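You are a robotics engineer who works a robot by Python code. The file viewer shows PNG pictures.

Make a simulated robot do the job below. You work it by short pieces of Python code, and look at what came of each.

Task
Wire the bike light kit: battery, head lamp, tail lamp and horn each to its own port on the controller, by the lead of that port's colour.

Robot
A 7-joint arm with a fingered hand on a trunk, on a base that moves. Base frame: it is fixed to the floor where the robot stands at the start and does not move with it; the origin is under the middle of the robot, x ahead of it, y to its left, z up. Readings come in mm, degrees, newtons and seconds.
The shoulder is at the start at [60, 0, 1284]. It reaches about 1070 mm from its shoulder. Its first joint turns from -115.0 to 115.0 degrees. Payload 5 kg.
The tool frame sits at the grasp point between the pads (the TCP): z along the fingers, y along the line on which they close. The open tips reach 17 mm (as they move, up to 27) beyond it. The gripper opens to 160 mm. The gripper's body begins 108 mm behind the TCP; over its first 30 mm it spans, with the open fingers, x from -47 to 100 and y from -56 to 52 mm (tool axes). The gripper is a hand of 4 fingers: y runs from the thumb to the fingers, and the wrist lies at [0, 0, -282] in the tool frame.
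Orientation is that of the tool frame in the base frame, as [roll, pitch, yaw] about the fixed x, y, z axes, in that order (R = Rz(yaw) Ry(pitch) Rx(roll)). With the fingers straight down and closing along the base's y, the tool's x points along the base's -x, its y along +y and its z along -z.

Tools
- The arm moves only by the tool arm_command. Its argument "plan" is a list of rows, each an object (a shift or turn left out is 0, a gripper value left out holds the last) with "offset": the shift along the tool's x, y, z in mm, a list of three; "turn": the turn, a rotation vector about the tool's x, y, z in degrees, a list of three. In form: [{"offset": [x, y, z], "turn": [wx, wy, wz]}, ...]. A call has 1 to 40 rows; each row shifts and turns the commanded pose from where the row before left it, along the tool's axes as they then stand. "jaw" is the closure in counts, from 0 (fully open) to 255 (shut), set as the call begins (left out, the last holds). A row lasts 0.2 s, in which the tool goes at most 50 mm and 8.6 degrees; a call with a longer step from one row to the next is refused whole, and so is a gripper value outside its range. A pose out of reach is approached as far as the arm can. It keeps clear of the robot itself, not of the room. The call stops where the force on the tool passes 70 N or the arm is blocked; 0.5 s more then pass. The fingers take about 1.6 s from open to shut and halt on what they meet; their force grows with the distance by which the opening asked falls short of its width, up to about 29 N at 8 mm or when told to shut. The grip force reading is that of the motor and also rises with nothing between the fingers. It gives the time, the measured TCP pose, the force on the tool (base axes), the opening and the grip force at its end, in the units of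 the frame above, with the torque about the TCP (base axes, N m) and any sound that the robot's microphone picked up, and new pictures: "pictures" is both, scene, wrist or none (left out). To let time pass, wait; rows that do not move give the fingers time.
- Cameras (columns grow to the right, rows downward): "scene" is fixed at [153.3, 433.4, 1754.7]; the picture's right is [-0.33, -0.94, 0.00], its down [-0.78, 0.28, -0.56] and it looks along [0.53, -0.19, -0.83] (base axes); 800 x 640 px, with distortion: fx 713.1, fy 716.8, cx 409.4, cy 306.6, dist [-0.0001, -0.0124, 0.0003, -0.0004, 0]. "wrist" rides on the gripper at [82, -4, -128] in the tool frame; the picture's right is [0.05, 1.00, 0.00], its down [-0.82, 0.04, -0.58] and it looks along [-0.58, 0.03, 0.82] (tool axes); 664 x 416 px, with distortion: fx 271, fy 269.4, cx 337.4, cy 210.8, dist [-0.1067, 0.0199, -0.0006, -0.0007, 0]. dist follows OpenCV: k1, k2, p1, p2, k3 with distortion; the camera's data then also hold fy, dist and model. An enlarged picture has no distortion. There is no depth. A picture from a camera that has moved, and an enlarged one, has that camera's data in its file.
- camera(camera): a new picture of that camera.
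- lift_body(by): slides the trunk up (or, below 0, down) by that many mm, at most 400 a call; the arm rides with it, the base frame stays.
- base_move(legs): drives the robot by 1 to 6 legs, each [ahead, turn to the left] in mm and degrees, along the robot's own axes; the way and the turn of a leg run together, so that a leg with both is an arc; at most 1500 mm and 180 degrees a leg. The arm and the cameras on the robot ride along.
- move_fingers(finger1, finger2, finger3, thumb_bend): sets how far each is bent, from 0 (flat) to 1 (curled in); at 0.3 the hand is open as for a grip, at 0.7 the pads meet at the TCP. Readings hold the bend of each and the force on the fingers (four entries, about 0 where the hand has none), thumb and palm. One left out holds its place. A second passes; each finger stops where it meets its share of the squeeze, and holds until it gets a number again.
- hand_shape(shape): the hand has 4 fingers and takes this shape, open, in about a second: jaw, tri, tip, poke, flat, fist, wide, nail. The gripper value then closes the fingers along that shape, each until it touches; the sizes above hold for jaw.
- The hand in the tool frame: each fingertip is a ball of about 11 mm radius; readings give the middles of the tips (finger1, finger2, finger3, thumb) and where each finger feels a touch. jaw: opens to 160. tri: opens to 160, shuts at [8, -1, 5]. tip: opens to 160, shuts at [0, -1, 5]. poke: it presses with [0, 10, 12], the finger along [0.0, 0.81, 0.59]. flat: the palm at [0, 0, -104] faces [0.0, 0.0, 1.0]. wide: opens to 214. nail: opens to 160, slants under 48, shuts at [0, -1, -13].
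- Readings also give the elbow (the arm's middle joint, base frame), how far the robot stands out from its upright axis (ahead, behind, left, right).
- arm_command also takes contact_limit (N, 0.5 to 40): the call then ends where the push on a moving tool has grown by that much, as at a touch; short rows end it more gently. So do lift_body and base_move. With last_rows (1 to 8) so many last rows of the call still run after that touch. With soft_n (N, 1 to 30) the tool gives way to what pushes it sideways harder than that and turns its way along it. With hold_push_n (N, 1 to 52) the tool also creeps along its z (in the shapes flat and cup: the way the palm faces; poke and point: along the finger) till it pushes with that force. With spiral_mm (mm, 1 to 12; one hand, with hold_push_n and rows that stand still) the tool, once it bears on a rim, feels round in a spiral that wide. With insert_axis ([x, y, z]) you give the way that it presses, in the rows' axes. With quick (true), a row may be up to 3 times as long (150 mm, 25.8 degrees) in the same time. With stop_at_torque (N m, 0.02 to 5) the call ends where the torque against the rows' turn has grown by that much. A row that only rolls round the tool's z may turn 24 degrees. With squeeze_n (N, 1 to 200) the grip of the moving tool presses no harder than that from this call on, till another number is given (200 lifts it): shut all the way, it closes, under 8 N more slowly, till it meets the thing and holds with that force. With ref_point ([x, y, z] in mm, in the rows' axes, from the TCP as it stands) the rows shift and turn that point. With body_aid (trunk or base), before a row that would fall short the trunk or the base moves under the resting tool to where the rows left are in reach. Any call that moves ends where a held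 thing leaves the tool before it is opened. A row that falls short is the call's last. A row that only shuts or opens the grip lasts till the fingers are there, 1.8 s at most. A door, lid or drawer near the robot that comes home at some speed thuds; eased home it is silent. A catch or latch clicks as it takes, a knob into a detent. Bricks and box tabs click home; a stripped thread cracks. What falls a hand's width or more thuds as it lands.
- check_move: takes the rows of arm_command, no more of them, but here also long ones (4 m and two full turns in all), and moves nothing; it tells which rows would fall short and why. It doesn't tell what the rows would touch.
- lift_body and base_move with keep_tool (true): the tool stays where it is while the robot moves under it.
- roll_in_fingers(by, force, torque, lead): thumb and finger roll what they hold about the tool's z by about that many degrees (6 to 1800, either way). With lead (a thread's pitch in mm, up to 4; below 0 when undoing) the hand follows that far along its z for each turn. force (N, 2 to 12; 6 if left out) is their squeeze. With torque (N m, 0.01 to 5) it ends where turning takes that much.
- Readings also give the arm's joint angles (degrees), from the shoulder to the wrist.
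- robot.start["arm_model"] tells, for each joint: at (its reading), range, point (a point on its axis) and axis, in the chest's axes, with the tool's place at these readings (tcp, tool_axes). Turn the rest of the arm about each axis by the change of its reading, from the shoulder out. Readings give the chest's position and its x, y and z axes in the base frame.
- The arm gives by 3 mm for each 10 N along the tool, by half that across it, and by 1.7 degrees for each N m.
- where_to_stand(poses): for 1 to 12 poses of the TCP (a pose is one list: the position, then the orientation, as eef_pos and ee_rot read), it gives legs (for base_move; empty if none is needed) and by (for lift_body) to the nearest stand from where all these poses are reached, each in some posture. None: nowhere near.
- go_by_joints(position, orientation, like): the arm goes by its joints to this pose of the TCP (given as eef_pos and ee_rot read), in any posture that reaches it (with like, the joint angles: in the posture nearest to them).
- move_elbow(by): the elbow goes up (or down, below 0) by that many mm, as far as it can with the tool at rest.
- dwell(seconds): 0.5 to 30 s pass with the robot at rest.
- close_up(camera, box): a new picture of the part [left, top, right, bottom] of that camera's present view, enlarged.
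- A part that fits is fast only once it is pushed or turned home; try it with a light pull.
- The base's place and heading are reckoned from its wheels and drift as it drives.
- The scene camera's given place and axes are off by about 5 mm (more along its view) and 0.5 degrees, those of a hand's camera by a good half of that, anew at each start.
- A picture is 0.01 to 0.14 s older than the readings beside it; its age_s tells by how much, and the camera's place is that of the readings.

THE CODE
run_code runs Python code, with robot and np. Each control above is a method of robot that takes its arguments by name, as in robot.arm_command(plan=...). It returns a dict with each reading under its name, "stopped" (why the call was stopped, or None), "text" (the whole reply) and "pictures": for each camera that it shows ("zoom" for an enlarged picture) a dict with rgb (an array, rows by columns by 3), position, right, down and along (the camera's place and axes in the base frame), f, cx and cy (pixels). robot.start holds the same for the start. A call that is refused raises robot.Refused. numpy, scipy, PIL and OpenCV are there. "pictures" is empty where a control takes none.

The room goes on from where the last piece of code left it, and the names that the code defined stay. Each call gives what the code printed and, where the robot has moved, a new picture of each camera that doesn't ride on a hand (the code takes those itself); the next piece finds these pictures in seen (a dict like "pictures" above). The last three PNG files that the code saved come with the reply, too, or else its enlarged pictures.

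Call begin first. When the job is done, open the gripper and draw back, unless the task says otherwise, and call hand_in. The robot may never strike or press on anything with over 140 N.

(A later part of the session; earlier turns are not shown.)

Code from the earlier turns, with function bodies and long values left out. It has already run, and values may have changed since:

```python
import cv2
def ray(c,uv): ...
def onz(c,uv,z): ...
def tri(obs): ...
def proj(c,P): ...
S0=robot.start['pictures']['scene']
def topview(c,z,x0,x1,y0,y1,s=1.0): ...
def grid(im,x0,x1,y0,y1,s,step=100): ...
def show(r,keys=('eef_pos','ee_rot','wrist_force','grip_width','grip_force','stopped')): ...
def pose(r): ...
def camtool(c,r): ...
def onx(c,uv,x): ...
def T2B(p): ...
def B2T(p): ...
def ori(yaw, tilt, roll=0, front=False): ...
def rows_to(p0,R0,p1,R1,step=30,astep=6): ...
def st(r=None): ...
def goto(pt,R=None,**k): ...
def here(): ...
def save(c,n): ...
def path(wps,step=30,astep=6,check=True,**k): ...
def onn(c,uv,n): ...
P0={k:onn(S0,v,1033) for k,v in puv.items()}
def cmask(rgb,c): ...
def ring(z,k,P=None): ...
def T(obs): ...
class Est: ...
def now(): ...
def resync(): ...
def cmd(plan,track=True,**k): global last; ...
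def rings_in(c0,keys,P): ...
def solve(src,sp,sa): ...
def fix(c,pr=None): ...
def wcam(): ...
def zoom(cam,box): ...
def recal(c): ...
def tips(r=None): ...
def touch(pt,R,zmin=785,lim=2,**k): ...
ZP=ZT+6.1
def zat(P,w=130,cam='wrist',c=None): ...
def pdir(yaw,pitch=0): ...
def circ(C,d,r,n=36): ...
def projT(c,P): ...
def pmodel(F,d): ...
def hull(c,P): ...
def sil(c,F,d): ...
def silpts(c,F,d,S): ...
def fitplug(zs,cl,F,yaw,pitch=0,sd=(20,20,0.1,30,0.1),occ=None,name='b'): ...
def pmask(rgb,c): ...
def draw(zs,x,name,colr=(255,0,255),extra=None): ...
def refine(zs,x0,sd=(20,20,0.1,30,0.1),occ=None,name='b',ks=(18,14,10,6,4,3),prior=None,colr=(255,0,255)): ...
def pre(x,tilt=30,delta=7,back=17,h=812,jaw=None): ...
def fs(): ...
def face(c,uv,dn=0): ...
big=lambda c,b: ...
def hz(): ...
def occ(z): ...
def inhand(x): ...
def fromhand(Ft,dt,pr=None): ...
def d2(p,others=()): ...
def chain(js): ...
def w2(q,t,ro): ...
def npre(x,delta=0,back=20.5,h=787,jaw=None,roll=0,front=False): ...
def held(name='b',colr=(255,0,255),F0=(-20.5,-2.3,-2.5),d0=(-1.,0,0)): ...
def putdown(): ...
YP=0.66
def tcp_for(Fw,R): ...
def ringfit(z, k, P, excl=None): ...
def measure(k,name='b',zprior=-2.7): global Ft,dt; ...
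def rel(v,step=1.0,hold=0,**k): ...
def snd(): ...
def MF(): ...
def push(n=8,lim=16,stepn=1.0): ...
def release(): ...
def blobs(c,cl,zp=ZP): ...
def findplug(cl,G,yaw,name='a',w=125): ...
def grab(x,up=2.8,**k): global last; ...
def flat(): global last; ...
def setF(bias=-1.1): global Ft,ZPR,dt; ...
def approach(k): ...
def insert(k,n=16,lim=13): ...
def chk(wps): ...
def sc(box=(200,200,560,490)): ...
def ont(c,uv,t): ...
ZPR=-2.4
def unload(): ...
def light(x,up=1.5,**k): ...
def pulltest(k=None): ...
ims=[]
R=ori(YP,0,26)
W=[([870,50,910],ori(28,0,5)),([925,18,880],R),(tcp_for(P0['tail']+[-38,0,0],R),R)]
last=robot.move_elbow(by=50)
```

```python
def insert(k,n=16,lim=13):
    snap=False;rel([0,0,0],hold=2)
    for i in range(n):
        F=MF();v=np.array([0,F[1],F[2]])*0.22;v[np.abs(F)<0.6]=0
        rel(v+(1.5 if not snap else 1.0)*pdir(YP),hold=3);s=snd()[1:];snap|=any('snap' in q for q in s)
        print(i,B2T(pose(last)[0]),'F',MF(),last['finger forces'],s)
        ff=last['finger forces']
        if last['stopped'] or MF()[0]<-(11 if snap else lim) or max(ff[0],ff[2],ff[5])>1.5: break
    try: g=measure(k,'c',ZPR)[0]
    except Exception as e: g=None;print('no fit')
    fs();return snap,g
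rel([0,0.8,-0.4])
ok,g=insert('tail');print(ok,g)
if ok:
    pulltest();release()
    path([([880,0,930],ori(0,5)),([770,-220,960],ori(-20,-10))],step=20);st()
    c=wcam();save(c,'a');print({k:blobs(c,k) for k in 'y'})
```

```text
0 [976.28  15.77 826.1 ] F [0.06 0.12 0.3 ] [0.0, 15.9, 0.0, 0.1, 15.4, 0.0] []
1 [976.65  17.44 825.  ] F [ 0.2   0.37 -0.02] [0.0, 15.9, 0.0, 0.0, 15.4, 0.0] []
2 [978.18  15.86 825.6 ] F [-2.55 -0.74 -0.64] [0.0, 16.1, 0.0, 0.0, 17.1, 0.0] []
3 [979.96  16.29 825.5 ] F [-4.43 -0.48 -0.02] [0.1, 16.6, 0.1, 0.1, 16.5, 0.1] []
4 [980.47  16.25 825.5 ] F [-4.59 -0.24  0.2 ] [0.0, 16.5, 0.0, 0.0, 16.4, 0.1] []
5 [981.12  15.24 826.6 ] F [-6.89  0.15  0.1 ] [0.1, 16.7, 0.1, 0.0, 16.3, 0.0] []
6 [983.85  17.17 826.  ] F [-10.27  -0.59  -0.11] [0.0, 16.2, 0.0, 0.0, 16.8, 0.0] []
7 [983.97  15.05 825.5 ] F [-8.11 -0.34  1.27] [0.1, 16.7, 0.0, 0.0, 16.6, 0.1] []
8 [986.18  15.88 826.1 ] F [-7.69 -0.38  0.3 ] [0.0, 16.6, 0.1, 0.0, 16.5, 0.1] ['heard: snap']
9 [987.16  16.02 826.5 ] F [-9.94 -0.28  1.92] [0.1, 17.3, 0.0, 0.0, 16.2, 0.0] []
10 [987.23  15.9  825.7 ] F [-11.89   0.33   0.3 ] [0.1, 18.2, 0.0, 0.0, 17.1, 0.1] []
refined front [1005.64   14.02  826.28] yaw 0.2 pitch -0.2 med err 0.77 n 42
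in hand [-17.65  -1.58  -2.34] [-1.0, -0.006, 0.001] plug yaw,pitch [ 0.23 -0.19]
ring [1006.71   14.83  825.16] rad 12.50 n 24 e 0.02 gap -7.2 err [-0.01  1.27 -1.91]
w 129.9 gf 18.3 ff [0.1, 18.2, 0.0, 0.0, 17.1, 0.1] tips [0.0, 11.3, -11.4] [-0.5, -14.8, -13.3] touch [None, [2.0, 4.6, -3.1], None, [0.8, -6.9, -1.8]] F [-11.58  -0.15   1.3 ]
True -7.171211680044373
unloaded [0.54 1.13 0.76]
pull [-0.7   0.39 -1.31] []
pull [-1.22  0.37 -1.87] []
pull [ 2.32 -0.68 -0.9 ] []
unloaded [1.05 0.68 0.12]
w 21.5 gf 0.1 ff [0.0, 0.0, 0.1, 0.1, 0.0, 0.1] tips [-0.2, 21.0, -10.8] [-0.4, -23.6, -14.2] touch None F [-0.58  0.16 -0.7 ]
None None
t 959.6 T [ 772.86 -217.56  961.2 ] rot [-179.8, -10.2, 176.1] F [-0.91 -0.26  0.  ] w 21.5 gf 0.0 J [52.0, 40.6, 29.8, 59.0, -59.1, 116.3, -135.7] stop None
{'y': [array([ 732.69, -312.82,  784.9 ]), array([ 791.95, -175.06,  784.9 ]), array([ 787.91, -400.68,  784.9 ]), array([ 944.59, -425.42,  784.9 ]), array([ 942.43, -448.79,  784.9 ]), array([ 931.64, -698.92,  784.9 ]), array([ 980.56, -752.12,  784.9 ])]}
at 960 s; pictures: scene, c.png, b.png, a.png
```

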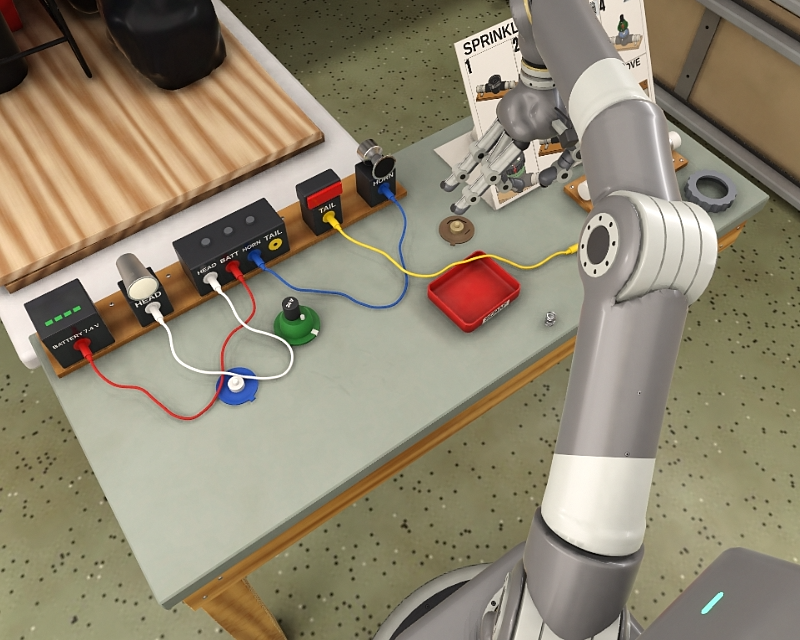

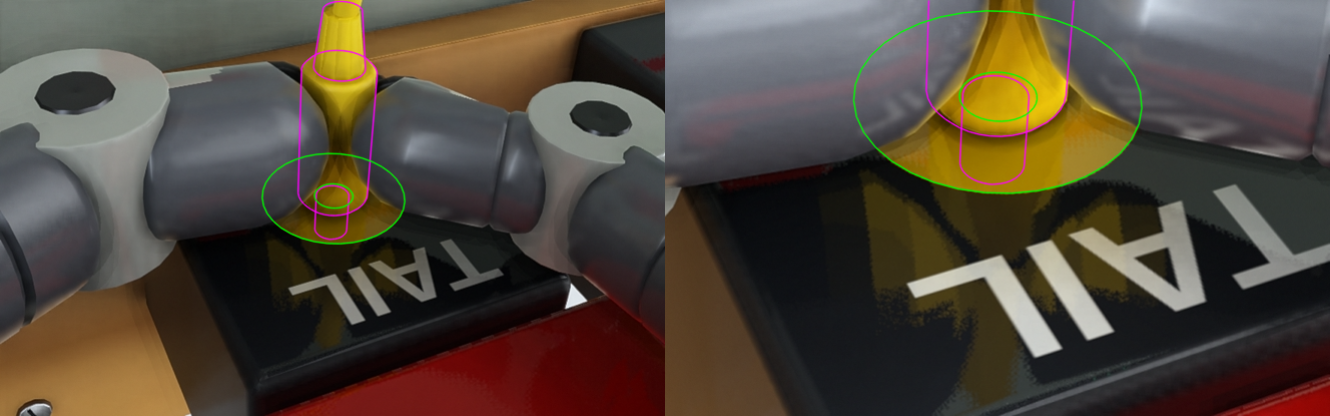

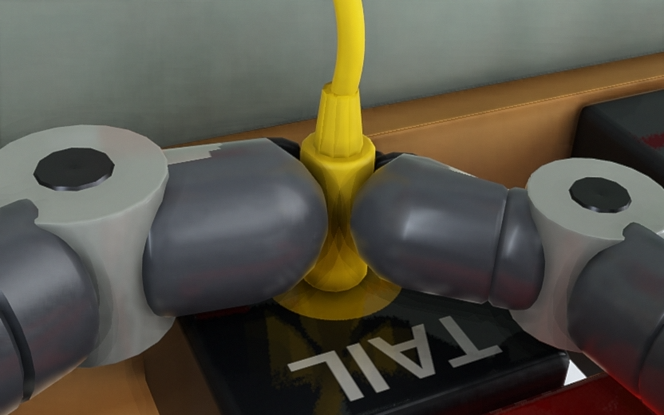

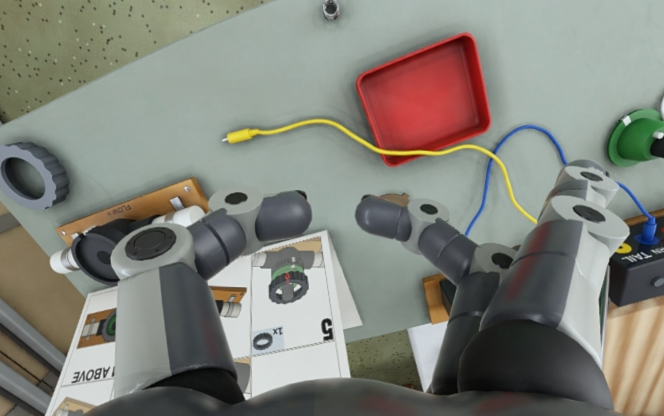

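```python
W=[([740,-270,930],ori(-60,0)),([734,-308,880],ori(-94,0))]
print(chk(W+[([734,-308,779],None)]))
path(W,jaw=216,step=15,astep=5)
goto([734,-308,820],step=8,contact_limit=3);st();print(tips());print('elbow',B2T(last['elbow']))
save(wcam(),'b')
xy=findplug('y',[733,-318,ZP],-100)
```

```text
every row is in reach
t 966.1 T [ 733.68 -307.17  821.  ] rot [-180.0, -0.1, 101.7] F [-0.76 -0.1  -0.5 ] w 23.6 gf 0.0 J [60.4, 41.6, 22.5, 76.1, -37.9, 77.3, -53.9] stop None
[[ 860.68 -286.53  835.75]
 [ 755.8  -309.08  832.9 ]
 [ 853.77 -346.68  832.95]
 [ 709.14 -305.54  834.6 ]]
elbow [ 439.47  -75.41 1232.5 ]
plug front [ 731.23 -334.21  784.9 ] yaw -94.4 pitch 0.0 med err 0.78 n 104
refined front [ 731.24 -334.36  784.9 ] yaw -94.4 pitch 0.0 med err 0.01 n 104
at 966 s; pictures: scene, b.png, a.png
```

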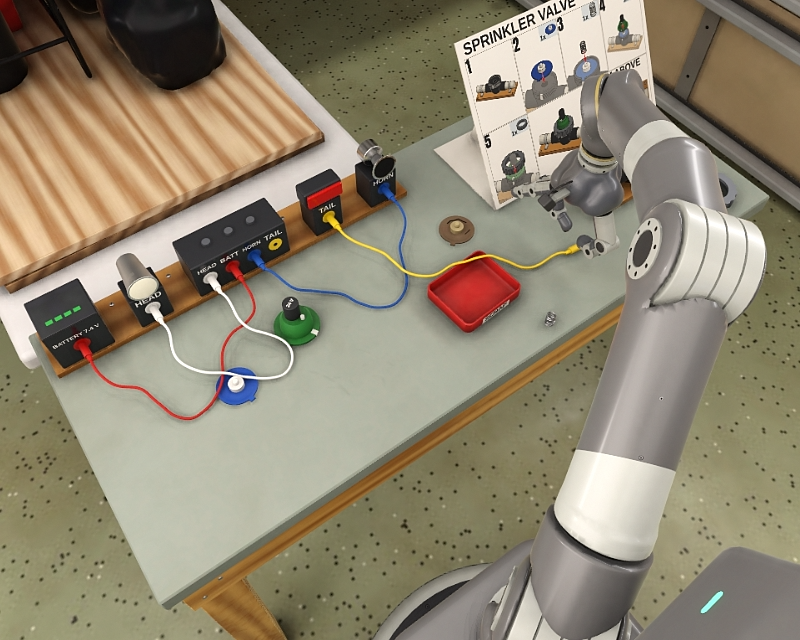

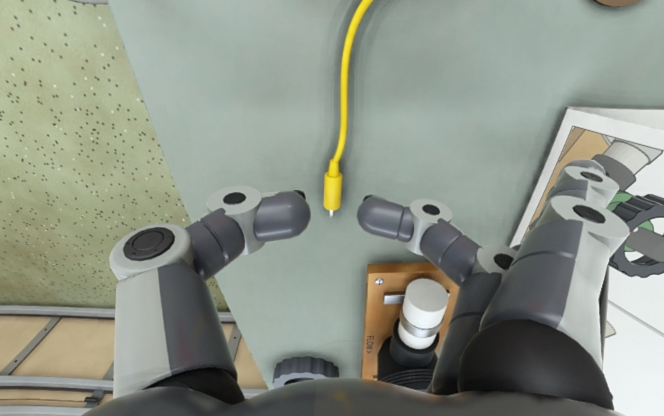

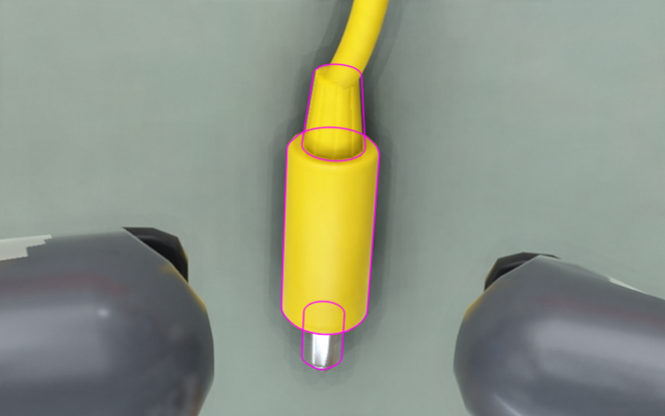

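```python
grab(xy,back=20.5,up=2.3,delta=1);Ft,dt=held();setF(-1.8);st()
```

```text
down [ 734.66 -313.79  777.15] [None, [1.8, 17.9, -0.7], None, None]
shut [ 735.76 -314.52  783.  ]
w 3.2 gf 4.8 ff [3.2, 3.5, 2.0, 0.0, 3.5, 0.1] tips [-0.3, 10.8, -12.7] [0.0, -17.3, -14.8] touch [[30.7, 108.8, 5.8], [-0.3, 2.8, -8.2], [-30.6, 109.4, 6.8], [-0.8, -7.1, -7.9]] F [ 2.67 -0.13  4.3 ]
w 3.0 gf 5.3 ff [0.0, 4.1, 0.1, 0.0, 4.2, 0.0] tips [-0.2, 11.2, -12.3] [-0.1, -16.4, -15.0] touch [None, [0.0, 2.9, -7.2], None, [-0.8, -6.7, -7.4]] F [-0.29  0.08  0.4 ]
w 130.9 gf 3.7 ff [0.0, 4.1, 0.0, 0.0, 4.3, 0.1] tips [-0.2, 11.2, -12.3] [-0.1, -16.4, -15.0] touch [None, [0.3, 3.3, -6.9], None, [-1.3, -7.6, -6.8]] F [0.12 0.07 0.3 ]
[[30.2, 127.2, -16.7], [-0.2, 11.2, -12.3], [-30.3, 121.6, -12.0], [-0.1, -16.4, -15.0]]
refined front [ 729.57 -335.71  798.06] yaw -93.3 pitch 1.9 med err 0.73 n 44
in hand [-21.59  -1.83  -1.62] [-1.0, 0.004, -0.031]
Ft [-20.09  -1.84  -3.42]
t 982.9 T [ 732.71 -314.28  796.4 ] rot [-180.0, 0.1, 102.3] F [0.12 0.07 0.3 ] w 130.9 gf 3.7 J [60.1, 43.7, 21.6, 76.0, -37.5, 74.7, -53.7] stop None
   >> touch: [-, [0.3, 3.3, -6.9], -, [-1.3, -7.6, -6.8]]
at 983 s; pictures: scene, b.png
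```

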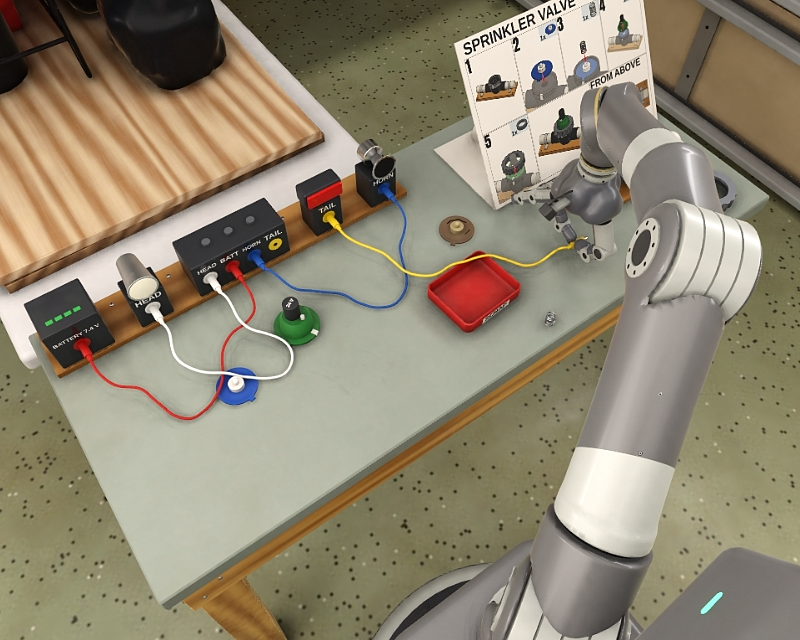

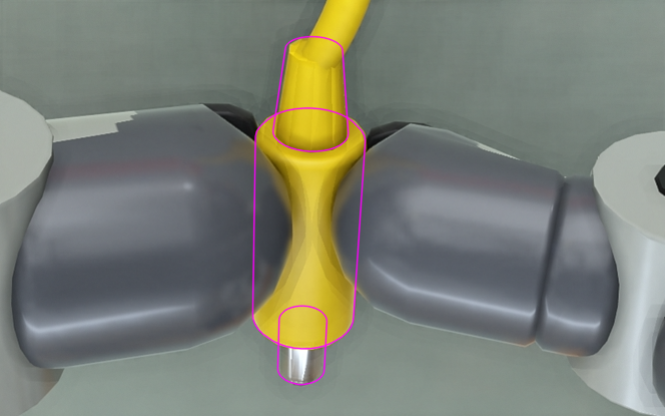

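```python
putdown();last=robot.dwell(seconds=1)
xy=findplug('y',xy[:3]-13*pdir(xy[3]),xy[3],name='a')
grab(xy,back=20.5,up=4.0,delta=0);Ft,dt=held();setF(-1.8);st()
```

```text
plug front [ 730.34 -333.64  784.9 ] yaw -93.9 pitch -0.0 med err 0.79 n 112
refined front [ 730.33 -333.64  784.9 ] yaw -94.0 pitch -0.0 med err 0.45 n 112
down [ 733.86 -313.15  778.6 ] [None, [0.4, 21.0, -0.9], None, None]
shut [ 736.57 -312.04  785.2 ]
w 3.4 gf 4.9 ff [2.6, 5.0, 2.8, 0.0, 4.9, 0.0] tips [-0.1, 10.5, -12.2] [-0.5, -17.3, -13.6] touch [[29.8, 106.7, 7.3], [-1.0, 3.0, -2.8], [-29.9, 105.6, 7.6], [-1.0, -7.7, -3.9]] F [1.92 0.18 5.2 ]
w 2.3 gf 9.3 ff [0.0, 7.6, 0.0, 0.0, 7.7, 0.0] tips [-0.6, 11.4, -11.2] [-0.1, -15.4, -13.5] touch [None, [-1.4, 2.8, -3.6], None, [-0.6, -8.3, -3.3]] F [-0.32 -0.01 -0.4 ]
w 128.5 gf 14.7 ff [0.0, 14.5, 0.1, 0.1, 14.4, 0.1] tips [-0.6, 11.4, -11.2] [-0.1, -15.4, -13.5] touch [None, [-1.1, 3.6, -1.5], None, [-0.3, -8.6, -1.8]] F [-0.63 -0.03  1.  ]
[[29.8, 124.0, -13.5], [-0.6, 11.4, -11.2], [-30.1, 127.5, -16.8], [-0.1, -15.4, -13.5]]
refined front [ 730.53 -335.96  799.72] yaw -94.2 pitch 0.6 med err 0.68 n 37
in hand [-23.36  -1.88   0.32] [-1.0, -0.001, -0.009]
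Ft [-21.86  -1.89  -1.48]
t 1004.0 T [ 734.07 -312.79  800.  ] rot [-179.9, 0.1, 101.7] F [-0.63 -0.03  1.  ] w 128.5 gf 14.7 J [60.2, 43.4, 22.0, 76.1, -37.8, 75.1, -53.1] stop None
   >> touch: [-, [-1.1, 3.6, -1.5], -, [-0.3, -8.6, -1.8]]
at 1004 s; pictures: scene, a.png, b.png
```

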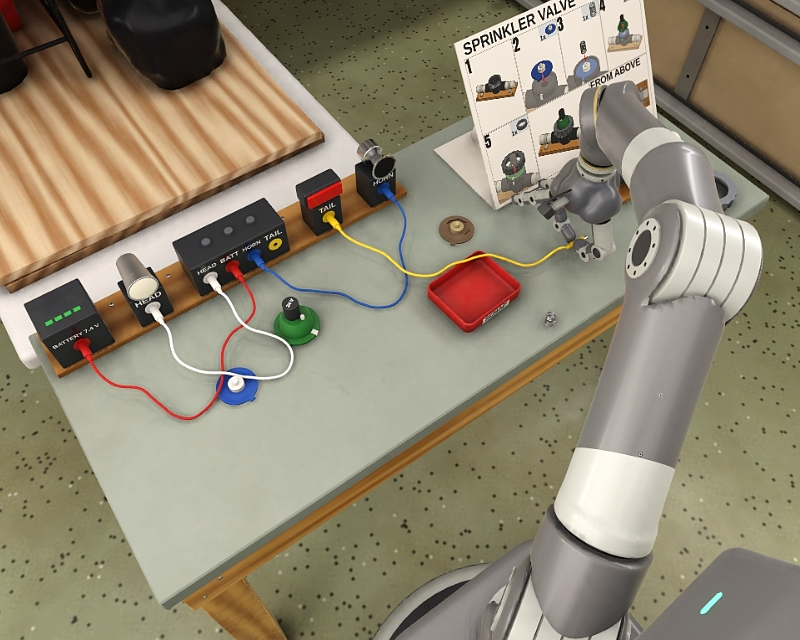

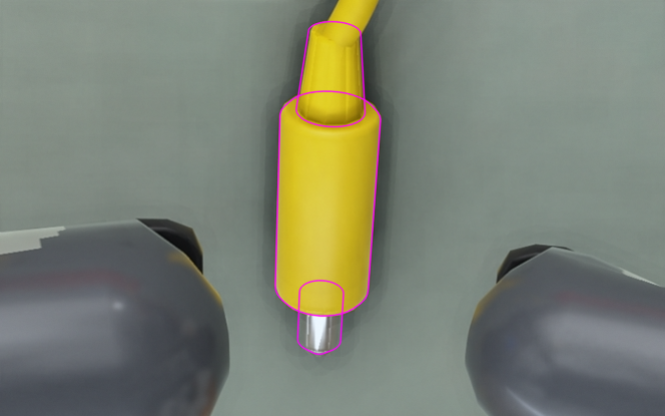

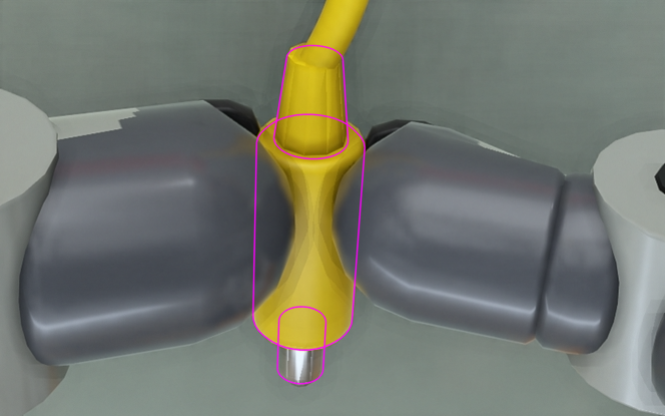

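```python
R=ori(YP,0,25)
W=[([740,-285,890],ori(-94,0)),([745,-160,1010],ori(-75,5)),([750,0,1060],ori(-40,10)),([800,80,1040],ori(-10,10,5)),([880,100,950],ori(YP,0,15)),([930,112,885],R)]
print(chk(W+[(tcp_for(P0['cT'],R),R)]))
ims=[]
for w in W:
    path([w],step=8,astep=3);ims.append(sc((220,150,580,438)));print(last['finger forces'],last['wrist_force'],B2T(last['elbow']))
st();fs()
save(np.vstack([np.hstack(ims[:3]),np.hstack(ims[3:])]),'a')
save(wcam(),'b')
```

```text
every row is in reach
[0.0, 14.6, 0.0, 0.0, 14.4, 0.1] [-0.2, 0.3, 0.3] [ 435.05  -49.53 1255.4 ]
[0.0, 14.8, 0.0, 0.0, 14.7, 0.0] [0.4, -0.7, 0.3] [ 388.04   41.41 1320.3 ]
[0.0, 14.9, 0.1, 0.1, 14.9, 0.1] [-0.1, -0.6, -0.2] [ 334.13  137.   1351.5 ]
[0.1, 15.0, 0.0, 0.0, 15.1, 0.1] [-0.4, 0.1, 0.1] [ 356.67  118.98 1347.3 ]
[0.0, 15.0, 0.1, 0.0, 15.2, 0.0] [-1.1, 0.0, 0.6] [ 490.17   24.05 1268.2 ]
[0.0, 15.3, 0.0, 0.0, 15.2, 0.1] [-0.4, 0.2, -1.3] [ 542.37   -5.59 1203.4 ]
t 1025.9 T [930.32 111.19 884.5 ] rot [154.8, -0.3, -163.8] F [-0.33  0.3  -1.3 ] w 128.4 gf 15.1 J [38.1, 47.7, 42.7, 68.0, -32.2, 90.8, -121.2] stop None
   >> touch: [-, [-1.1, 4.7, -2.3], -, [-0.4, -6.9, -2.7]]
w 128.4 gf 15.1 ff [0.0, 15.3, 0.0, 0.0, 15.2, 0.1] tips [-0.6, 11.4, -11.2] [-0.1, -15.4, -13.5] touch [None, [-1.1, 4.7, -2.3], None, [-0.4, -6.9, -2.7]] F [-0.33  0.3  -1.3 ]
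at 1026 s; pictures: scene, a.png, b.png
```

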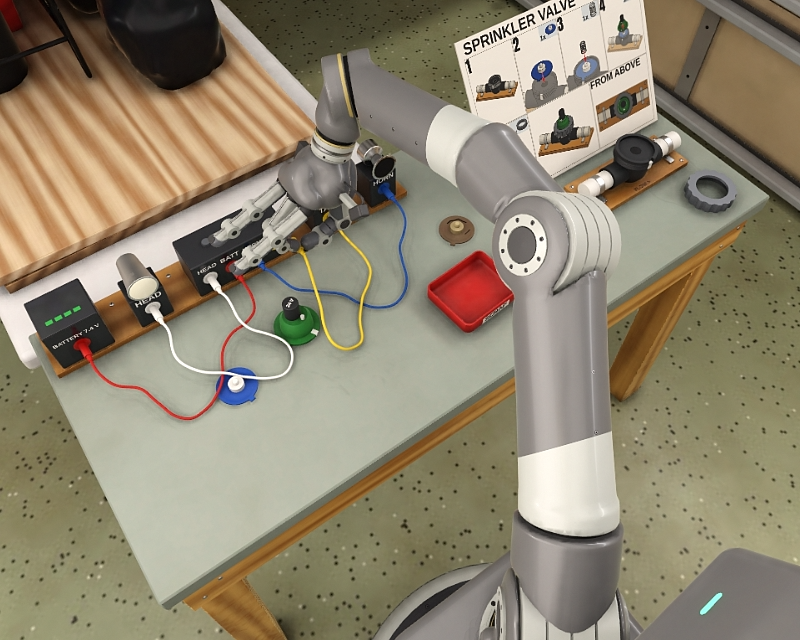

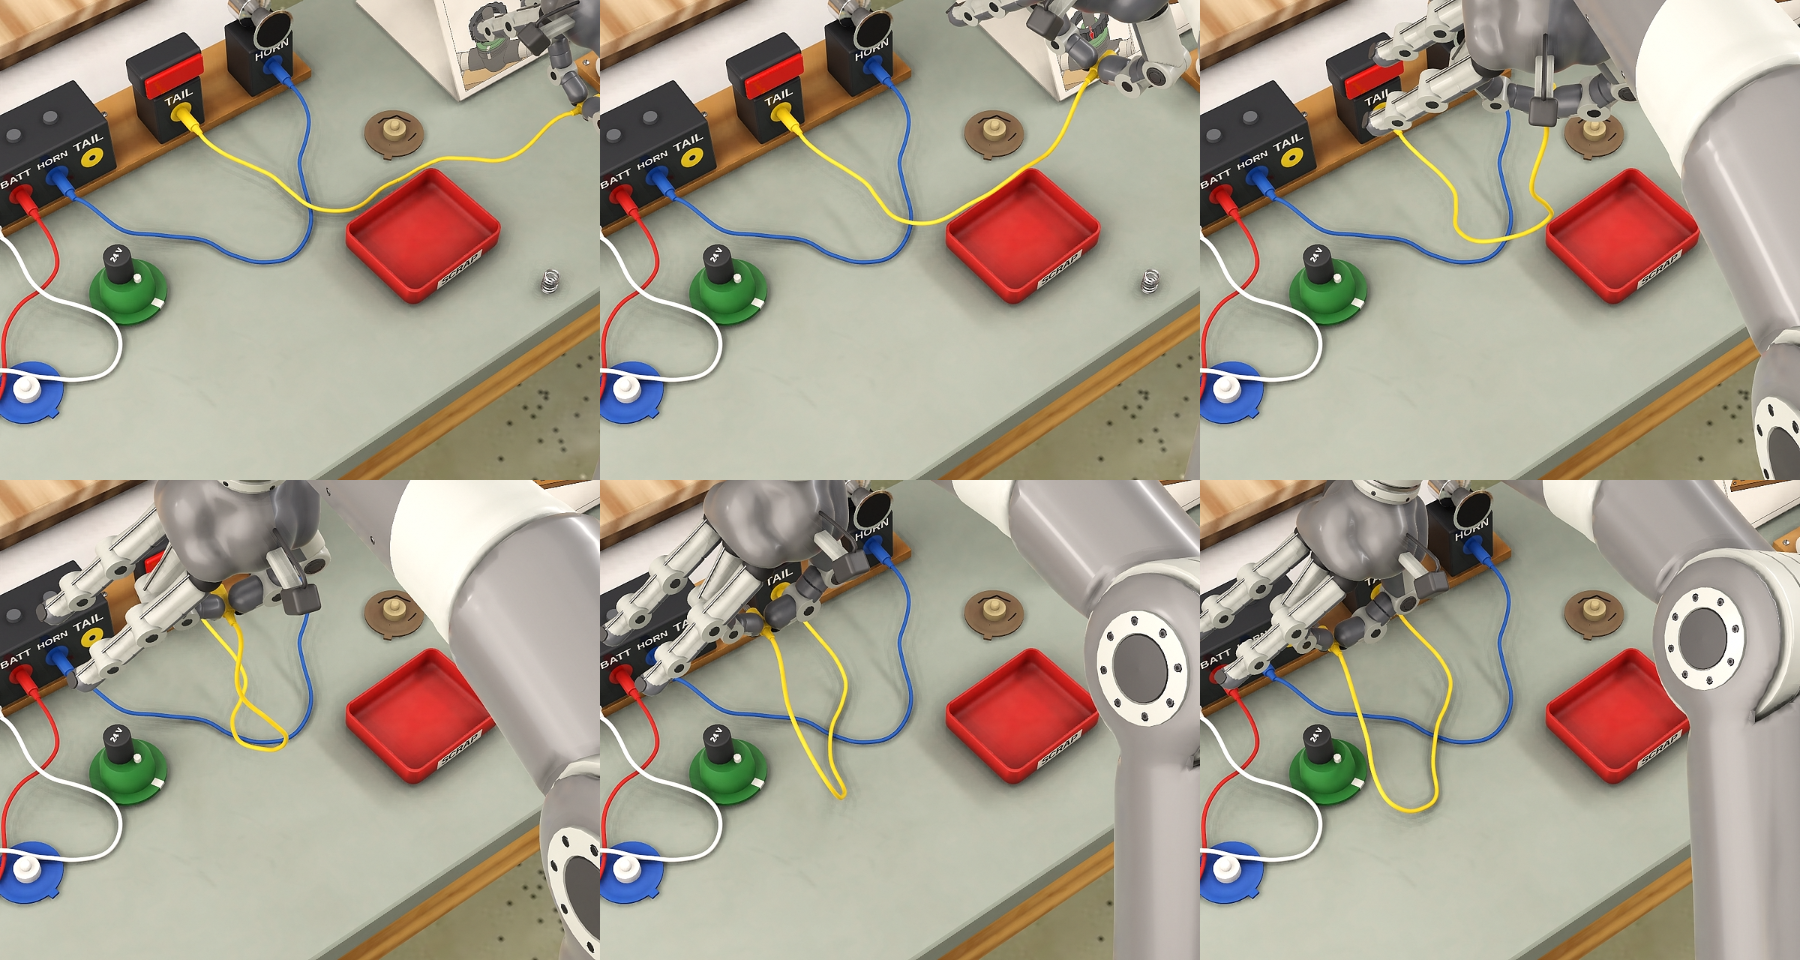

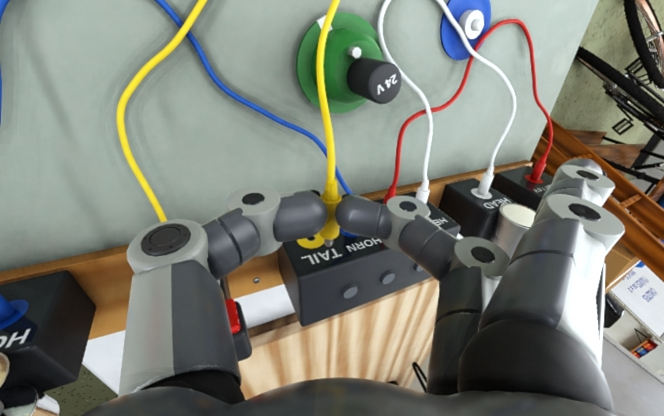

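```python
goto(tcp_for(P0['cT']+[-24,0,25],R),R,step=6,contact_limit=3);assert not last['stopped']
goto(tcp_for(P0['cT']+[-22,0,0],R),R,step=4,contact_limit=3);st();fs();assert not last['stopped']
save(wcam(),'b')
print(approach('cT'))
```

```text
t 1029.9 T [960.43 122.11 826.3 ] rot [155.0, -0.2, -163.7] F [ 0.1  -0.76  0.  ] w 128.4 gf 15.4 J [33.8, 54.7, 40.7, 63.4, -33.1, 87.2, -119.9] stop None
   >> touch: [-, [-0.9, 3.2, -2.2], -, [-1.4, -7.0, -3.3]]
w 128.4 gf 15.4 ff [0.0, 15.2, 0.0, 0.0, 15.3, 0.0] tips [-0.6, 11.4, -11.2] [-0.1, -15.4, -13.5] touch [None, [-0.9, 3.2, -2.2], None, [-1.4, -7.0, -3.3]] F [ 0.1  -0.76  0.  ]
refined front [982.57 119.97 826.66] yaw 0.1 pitch -0.2 med err 0.50 n 42
in hand [-22.03  -1.93  -1.48] [-1.0, -0.005, -0.003] plug yaw,pitch [ 0.14 -0.17]
ring [1005.19  119.9   827.69] rad 12.57 n 120 e 0.06 gap 13.7 err [ 0.   -0.21  0.97]
refined front [993.8  117.43 826.31] yaw 0.2 pitch -0.1 med err 0.55 n 42
in hand [-22.02  -1.91  -1.48] [-1.0, -0.005, -0.004] plug yaw,pitch [ 0.17 -0.11]
ring [1004.68  118.24  826.69] rad 12.63 n 88 e 0.04 gap 2.1 err [-0.01  0.88  0.16]
w 128.4 gf 15.2 ff [0.0, 15.3, 0.0, 0.0, 15.3, 0.1] tips [-0.6, 11.4, -11.2] [-0.1, -15.4, -13.5] touch [None, [-0.6, 4.5, -2.3], None, [-0.9, -7.9, -2.6]] F [-0.12 -0.07 -1.1 ]
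refined front [995.05 120.7  826.31] yaw 0.1 pitch -0.1 med err 0.55 n 42
in hand [-22.03  -1.93  -1.48] [-1.0, -0.005, -0.005] plug yaw,pitch [ 0.13 -0.07]
ring [1005.48  121.04  826.46] rad 12.53 n 85 e 0.04 gap 1.7 err [-0.    0.41 -0.08]
(np.float64(1.6521354656600782), array([-0.  ,  0.41, -0.08]))
at 1032 s; pictures: scene, b.png, a.png
```

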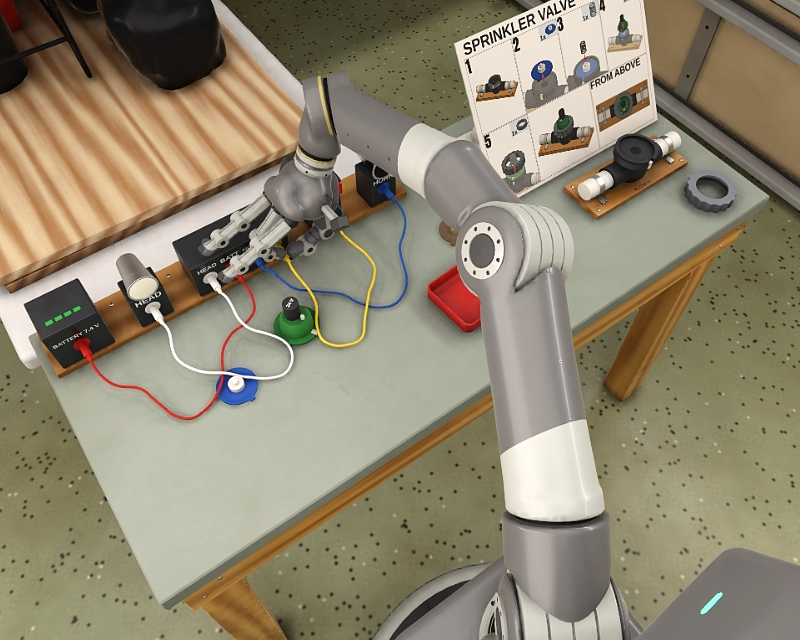

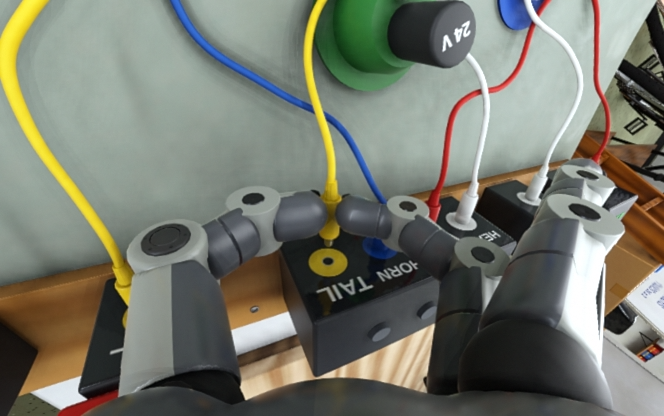

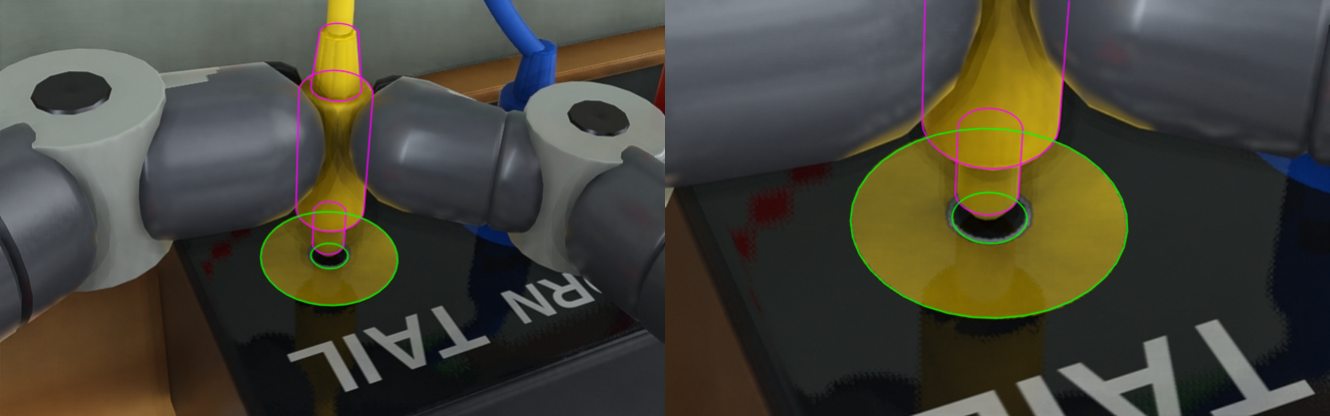

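```python
ok,g=insert('cT');print(ok,g)
if ok:
    pulltest();release()
    path([([900,130,950],ori(0,0))],step=15);cmd([{}]*3,jaw=0);cmd([{}]*6);st()
    save(wcam(),'a')
```

```text
0 [973.12 121.01 826.6 ] F [-0.52  0.07 -0.35] [0.0, 15.1, 0.0, 0.0, 15.3, 0.0] []
1 [975.06 122.02 827.4 ] F [-1.11 -0.07 -0.62] [0.1, 15.7, 0.0, 0.0, 15.9, 0.0] []
2 [975.41 121.4  827.6 ] F [-3.28 -0.44 -0.54] [0.0, 15.7, 0.0, 0.0, 16.0, 0.1] []
3 [975.99 121.24 825.3 ] F [-4.05 -0.55 -0.04] [0.0, 15.7, 0.1, 0.1, 16.0, 0.1] []
4 [976.45 122.15 825.4 ] F [-5.74 -1.05 -0.29] [0.0, 15.9, 0.0, 0.0, 16.4, 0.0] []
5 [976.72 122.38 825.3 ] F [-6.56 -1.13  0.5 ] [0.0, 15.8, 0.0, 0.0, 16.9, 0.0] []
6 [979.43 122.03 826.2 ] F [-8.8  -1.03  0.4 ] [0.0, 16.0, 0.0, 0.0, 16.9, 0.0] []
7 [980.71 121.77 826.4 ] F [-10.34  -0.91  -0.29] [0.1, 15.9, 0.0, 0.0, 17.0, 0.0] []
8 [982.15 122.09 826.4 ] F [-7.74 -0.48  0.03] [0.1, 16.1, 0.0, 0.0, 16.8, 0.1] []
9 [983.84 121.82 826.5 ] F [-7.34 -0.3  -0.92] [0.1, 15.9, 0.0, 0.0, 16.6, 0.0] ['heard: snap']
10 [984.18 121.93 826.4 ] F [-9.4  -1.23 -0.66] [0.0, 15.6, 0.0, 0.1, 17.2, 0.0] []
11 [984.28 121.91 827.6 ] F [-12.3   -0.67  -1.82] [0.0, 15.0, 0.0, 0.1, 17.0, 0.0] []
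refined front [1005.21  119.83  827.06] yaw 0.1 pitch -0.1 med err 0.49 n 43
in hand [-20.19  -2.22  -1.48] [-1.0, -0.003, -0.008] plug yaw,pitch [ 0.13 -0.06]
ring [1006.34  120.41  826.07] rad 12.42 n 33 e 0.02 gap -7.1 err [-0.01  1.03 -1.77]
w 128.6 gf 16.5 ff [0.0, 15.0, 0.0, 0.1, 17.0, 0.0] tips [-0.6, 11.4, -11.2] [-0.1, -15.4, -13.5] touch [None, [-1.5, 2.9, -3.0], None, [-0.4, -8.5, -3.4]] F [-12.48  -1.14  -1.1 ]
True -7.146095962535731
unloaded [-0.66  0.62 -1.67]
pull [ 3.87  0.4  -1.78] []
unloaded [ 0.09 -0.22  0.8 ]
w 22.4 gf 0.1 ff [0.0, 0.1, 0.1, 0.1, 0.0, 0.1] tips [0.2, 21.8, -11.9] [0.4, -23.5, -13.9] touch None F [ 0.51 -0.04  0.2 ]
None None
t 1067.4 T [898.62 128.79 949.1 ] rot [-180.0, 0.1, -164.0] F [-0.36 -0.52 -0.3 ] w 159.4 gf 0.1 J [26.2, 33.1, 36.2, 74.4, -47.3, 93.8, -108.9] stop None
at 1067 s; pictures: scene, c.png, b.png, a.png
```

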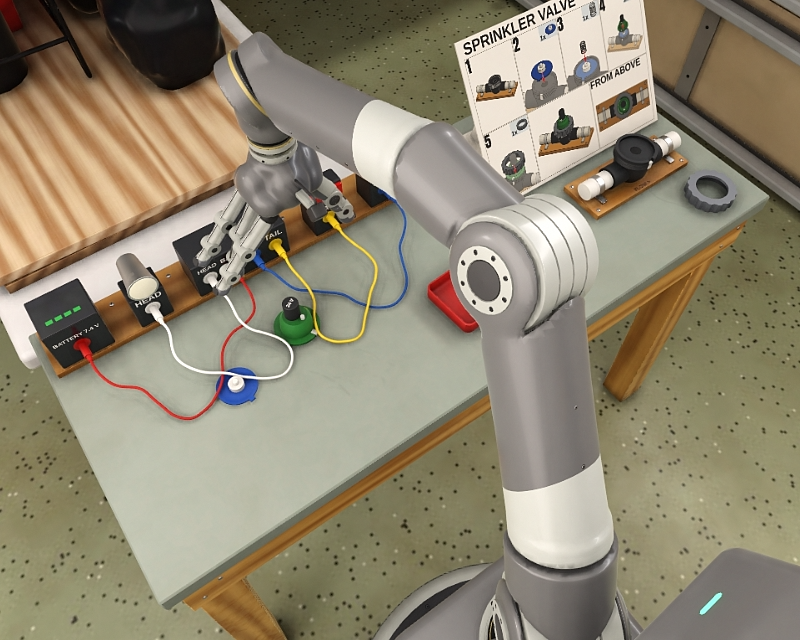

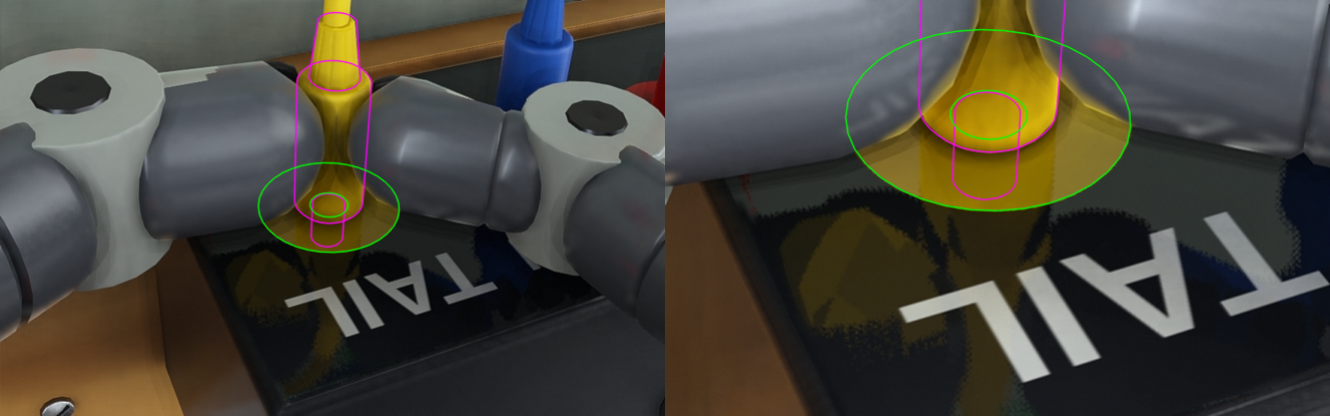

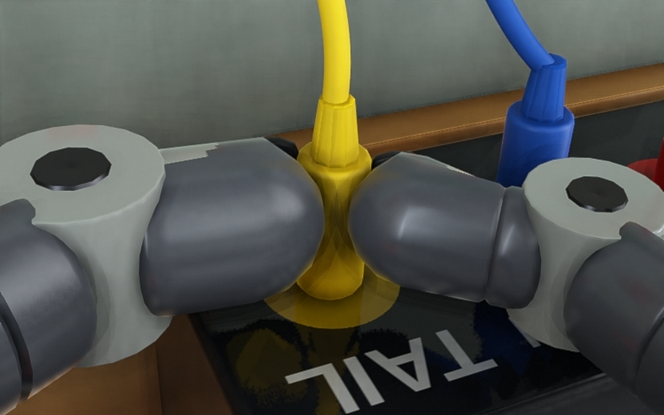

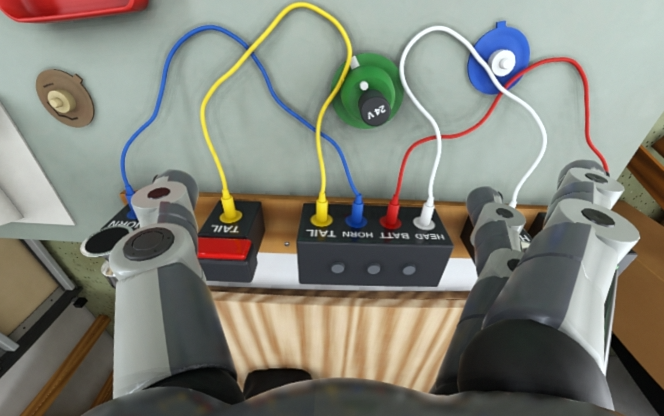

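```python
tiles=[]
for t,ks in [(200,['cH','cB','cN']),(400,['bat','head']),(70,['cT','tail']),(-70,['horn'])]:
    goto([965,t,945],ori(0,8),step=25)
    for k in ks:
        z=zat(P0[k]+[-12,0,0],w=75)
        C,rad,n,e=ringfit(z,k,P0[k])
        x=refine(z,np.r_[C,YP,0],sd=(6,0.3,0.05,1,0.1),name=None,ks=(10,6,4,3))
        print(k,'ring',C,'rad %.2f'%rad,'stand-off %.1f'%((C-x[:3])@pdir(YP)))
        im=cv2.resize(z['rgb'],(448,281));cv2.putText(im,k,(5,20),0,0.7,(0,255,255),2);tiles.append(im)
save(np.vstack([np.hstack(tiles[:4]),np.hstack(tiles[4:])]),'a')
```

```text
refined front [1003.39  237.75  826.05] yaw 0.8 pitch -0.0 med err 0.48 n 124
cH ring [1003.55  237.68  826.05] rad 12.74 stand-off 0.2
refined front [1003.74  197.45  825.85] yaw 0.1 pitch -0.0 med err 0.47 n 126
cB ring [1004.1   197.32  825.85] rad 12.73 stand-off 0.4
refined front [1004.36  157.12  825.75] yaw 0.7 pitch 0.0 med err 0.03 n 125
cN ring [1004.52  157.02  825.75] rad 12.73 stand-off 0.2
refined front [1001.15  452.89  827.98] yaw 0.9 pitch -0.0 med err 0.69 n 129
bat ring [1001.12  452.86  827.98] rad 12.60 stand-off -0.0
refined front [1002.22  338.48  828.  ] yaw 0.6 pitch -0.0 med err 0.49 n 131
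head ring [1002.19  338.39  828.  ] rad 12.52 stand-off -0.0
refined front [1004.63  120.72  824.49] yaw 0.5 pitch 0.0 med err 0.01 n 125
cT ring [1004.88  120.66  824.49] rad 12.68 stand-off 0.3
refined front [1005.68   14.82  824.45] yaw 1.1 pitch 0.0 med err 0.01 n 129
tail ring [1005.92   14.8   824.45] rad 12.69 stand-off 0.2
refined front [1006.48 -101.03  825.93] yaw 0.1 pitch 0.0 med err 0.01 n 127
horn ring [1007.3  -101.17  825.93] rad 12.59 stand-off 0.8
at 1076 s; pictures: scene, a.png
```

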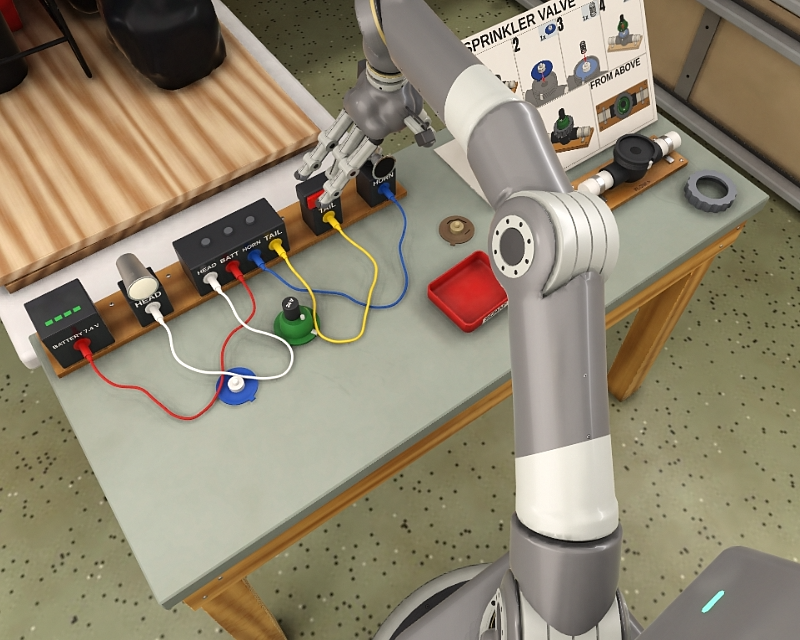

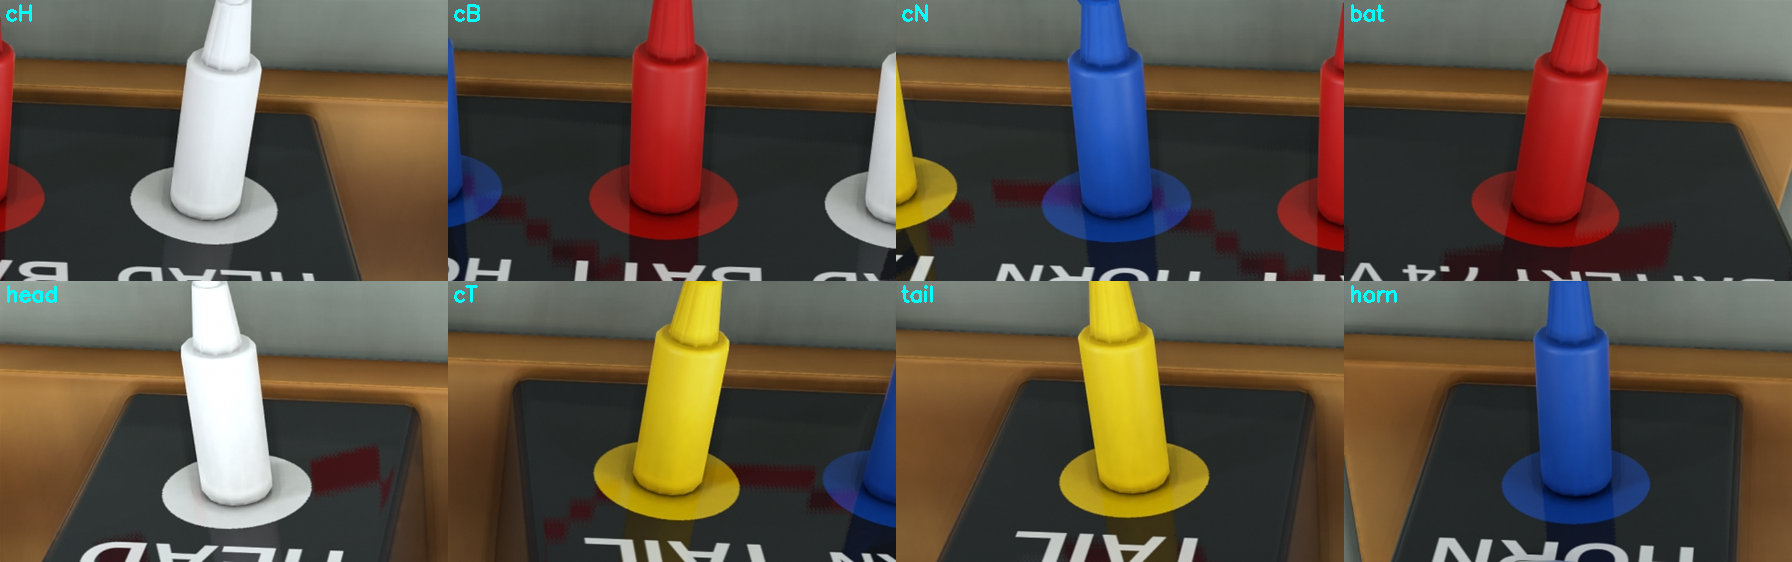

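```python
r = goto([900,-30,1010], ori(0,5))
r = goto([760,60,1050], ori(0,5))
print(r['text'][:800] if isinstance(r,dict) else r)
p = robot.camera(camera='scene')['pictures']['scene']
from PIL import Image
a = S0['rgb'] if isinstance(S0,dict) else S0
Image.fromarray(np.hstack([a,p['rgb']]).astype(np.uint8)).save('cmp_final.png')
```

```text
t: 1078.6
eef_pos: [718.2, 265.7, 1049.3]
ee_rot: [-180.0, 5.4, -164.1]
wrist_force: [0.6, -0.4, 0.6]
torque: [0.03, 0.04, 0.01]
grip_width: 159.4
grip_force: 0.1
shape: nail
bend: [0.01, 0.3, 0.0, 0.3]
finger forces: [0.0, 0.0, 0.1, 0.0, 0.0, 0.0]
fingertips: [[29.5, 124.3, -14.3], [0.0, 91.1, 6.1], [-30.3, 124.6, -15.1], [0.5, -92.7, 4.8]]
joint angles: [48.2, 5.5, 38.2, 94.3, -29.3, 90.7, -126.7]
elbow: [300.3, 217.7, 1347.7]
joints allow a turn about the tool's z of: [300.0, -40.0]
trunk travel left (down, up): [-575.0, 415.0]
robot x, y, heading: [174.7, 216.8, 15.9]
stands out: [580.0, 302.0, 345.0, 345.0]
chest position: [172.4, 217.1, 967.5]
chest axes: [[0.9618, 0.2736, -0.0004], [-0.2736, 0.9618, 0.0002], [0.0005, -0.0001, 1.0]]
at 1079 s; pictures: scene, cmp_final.png
```

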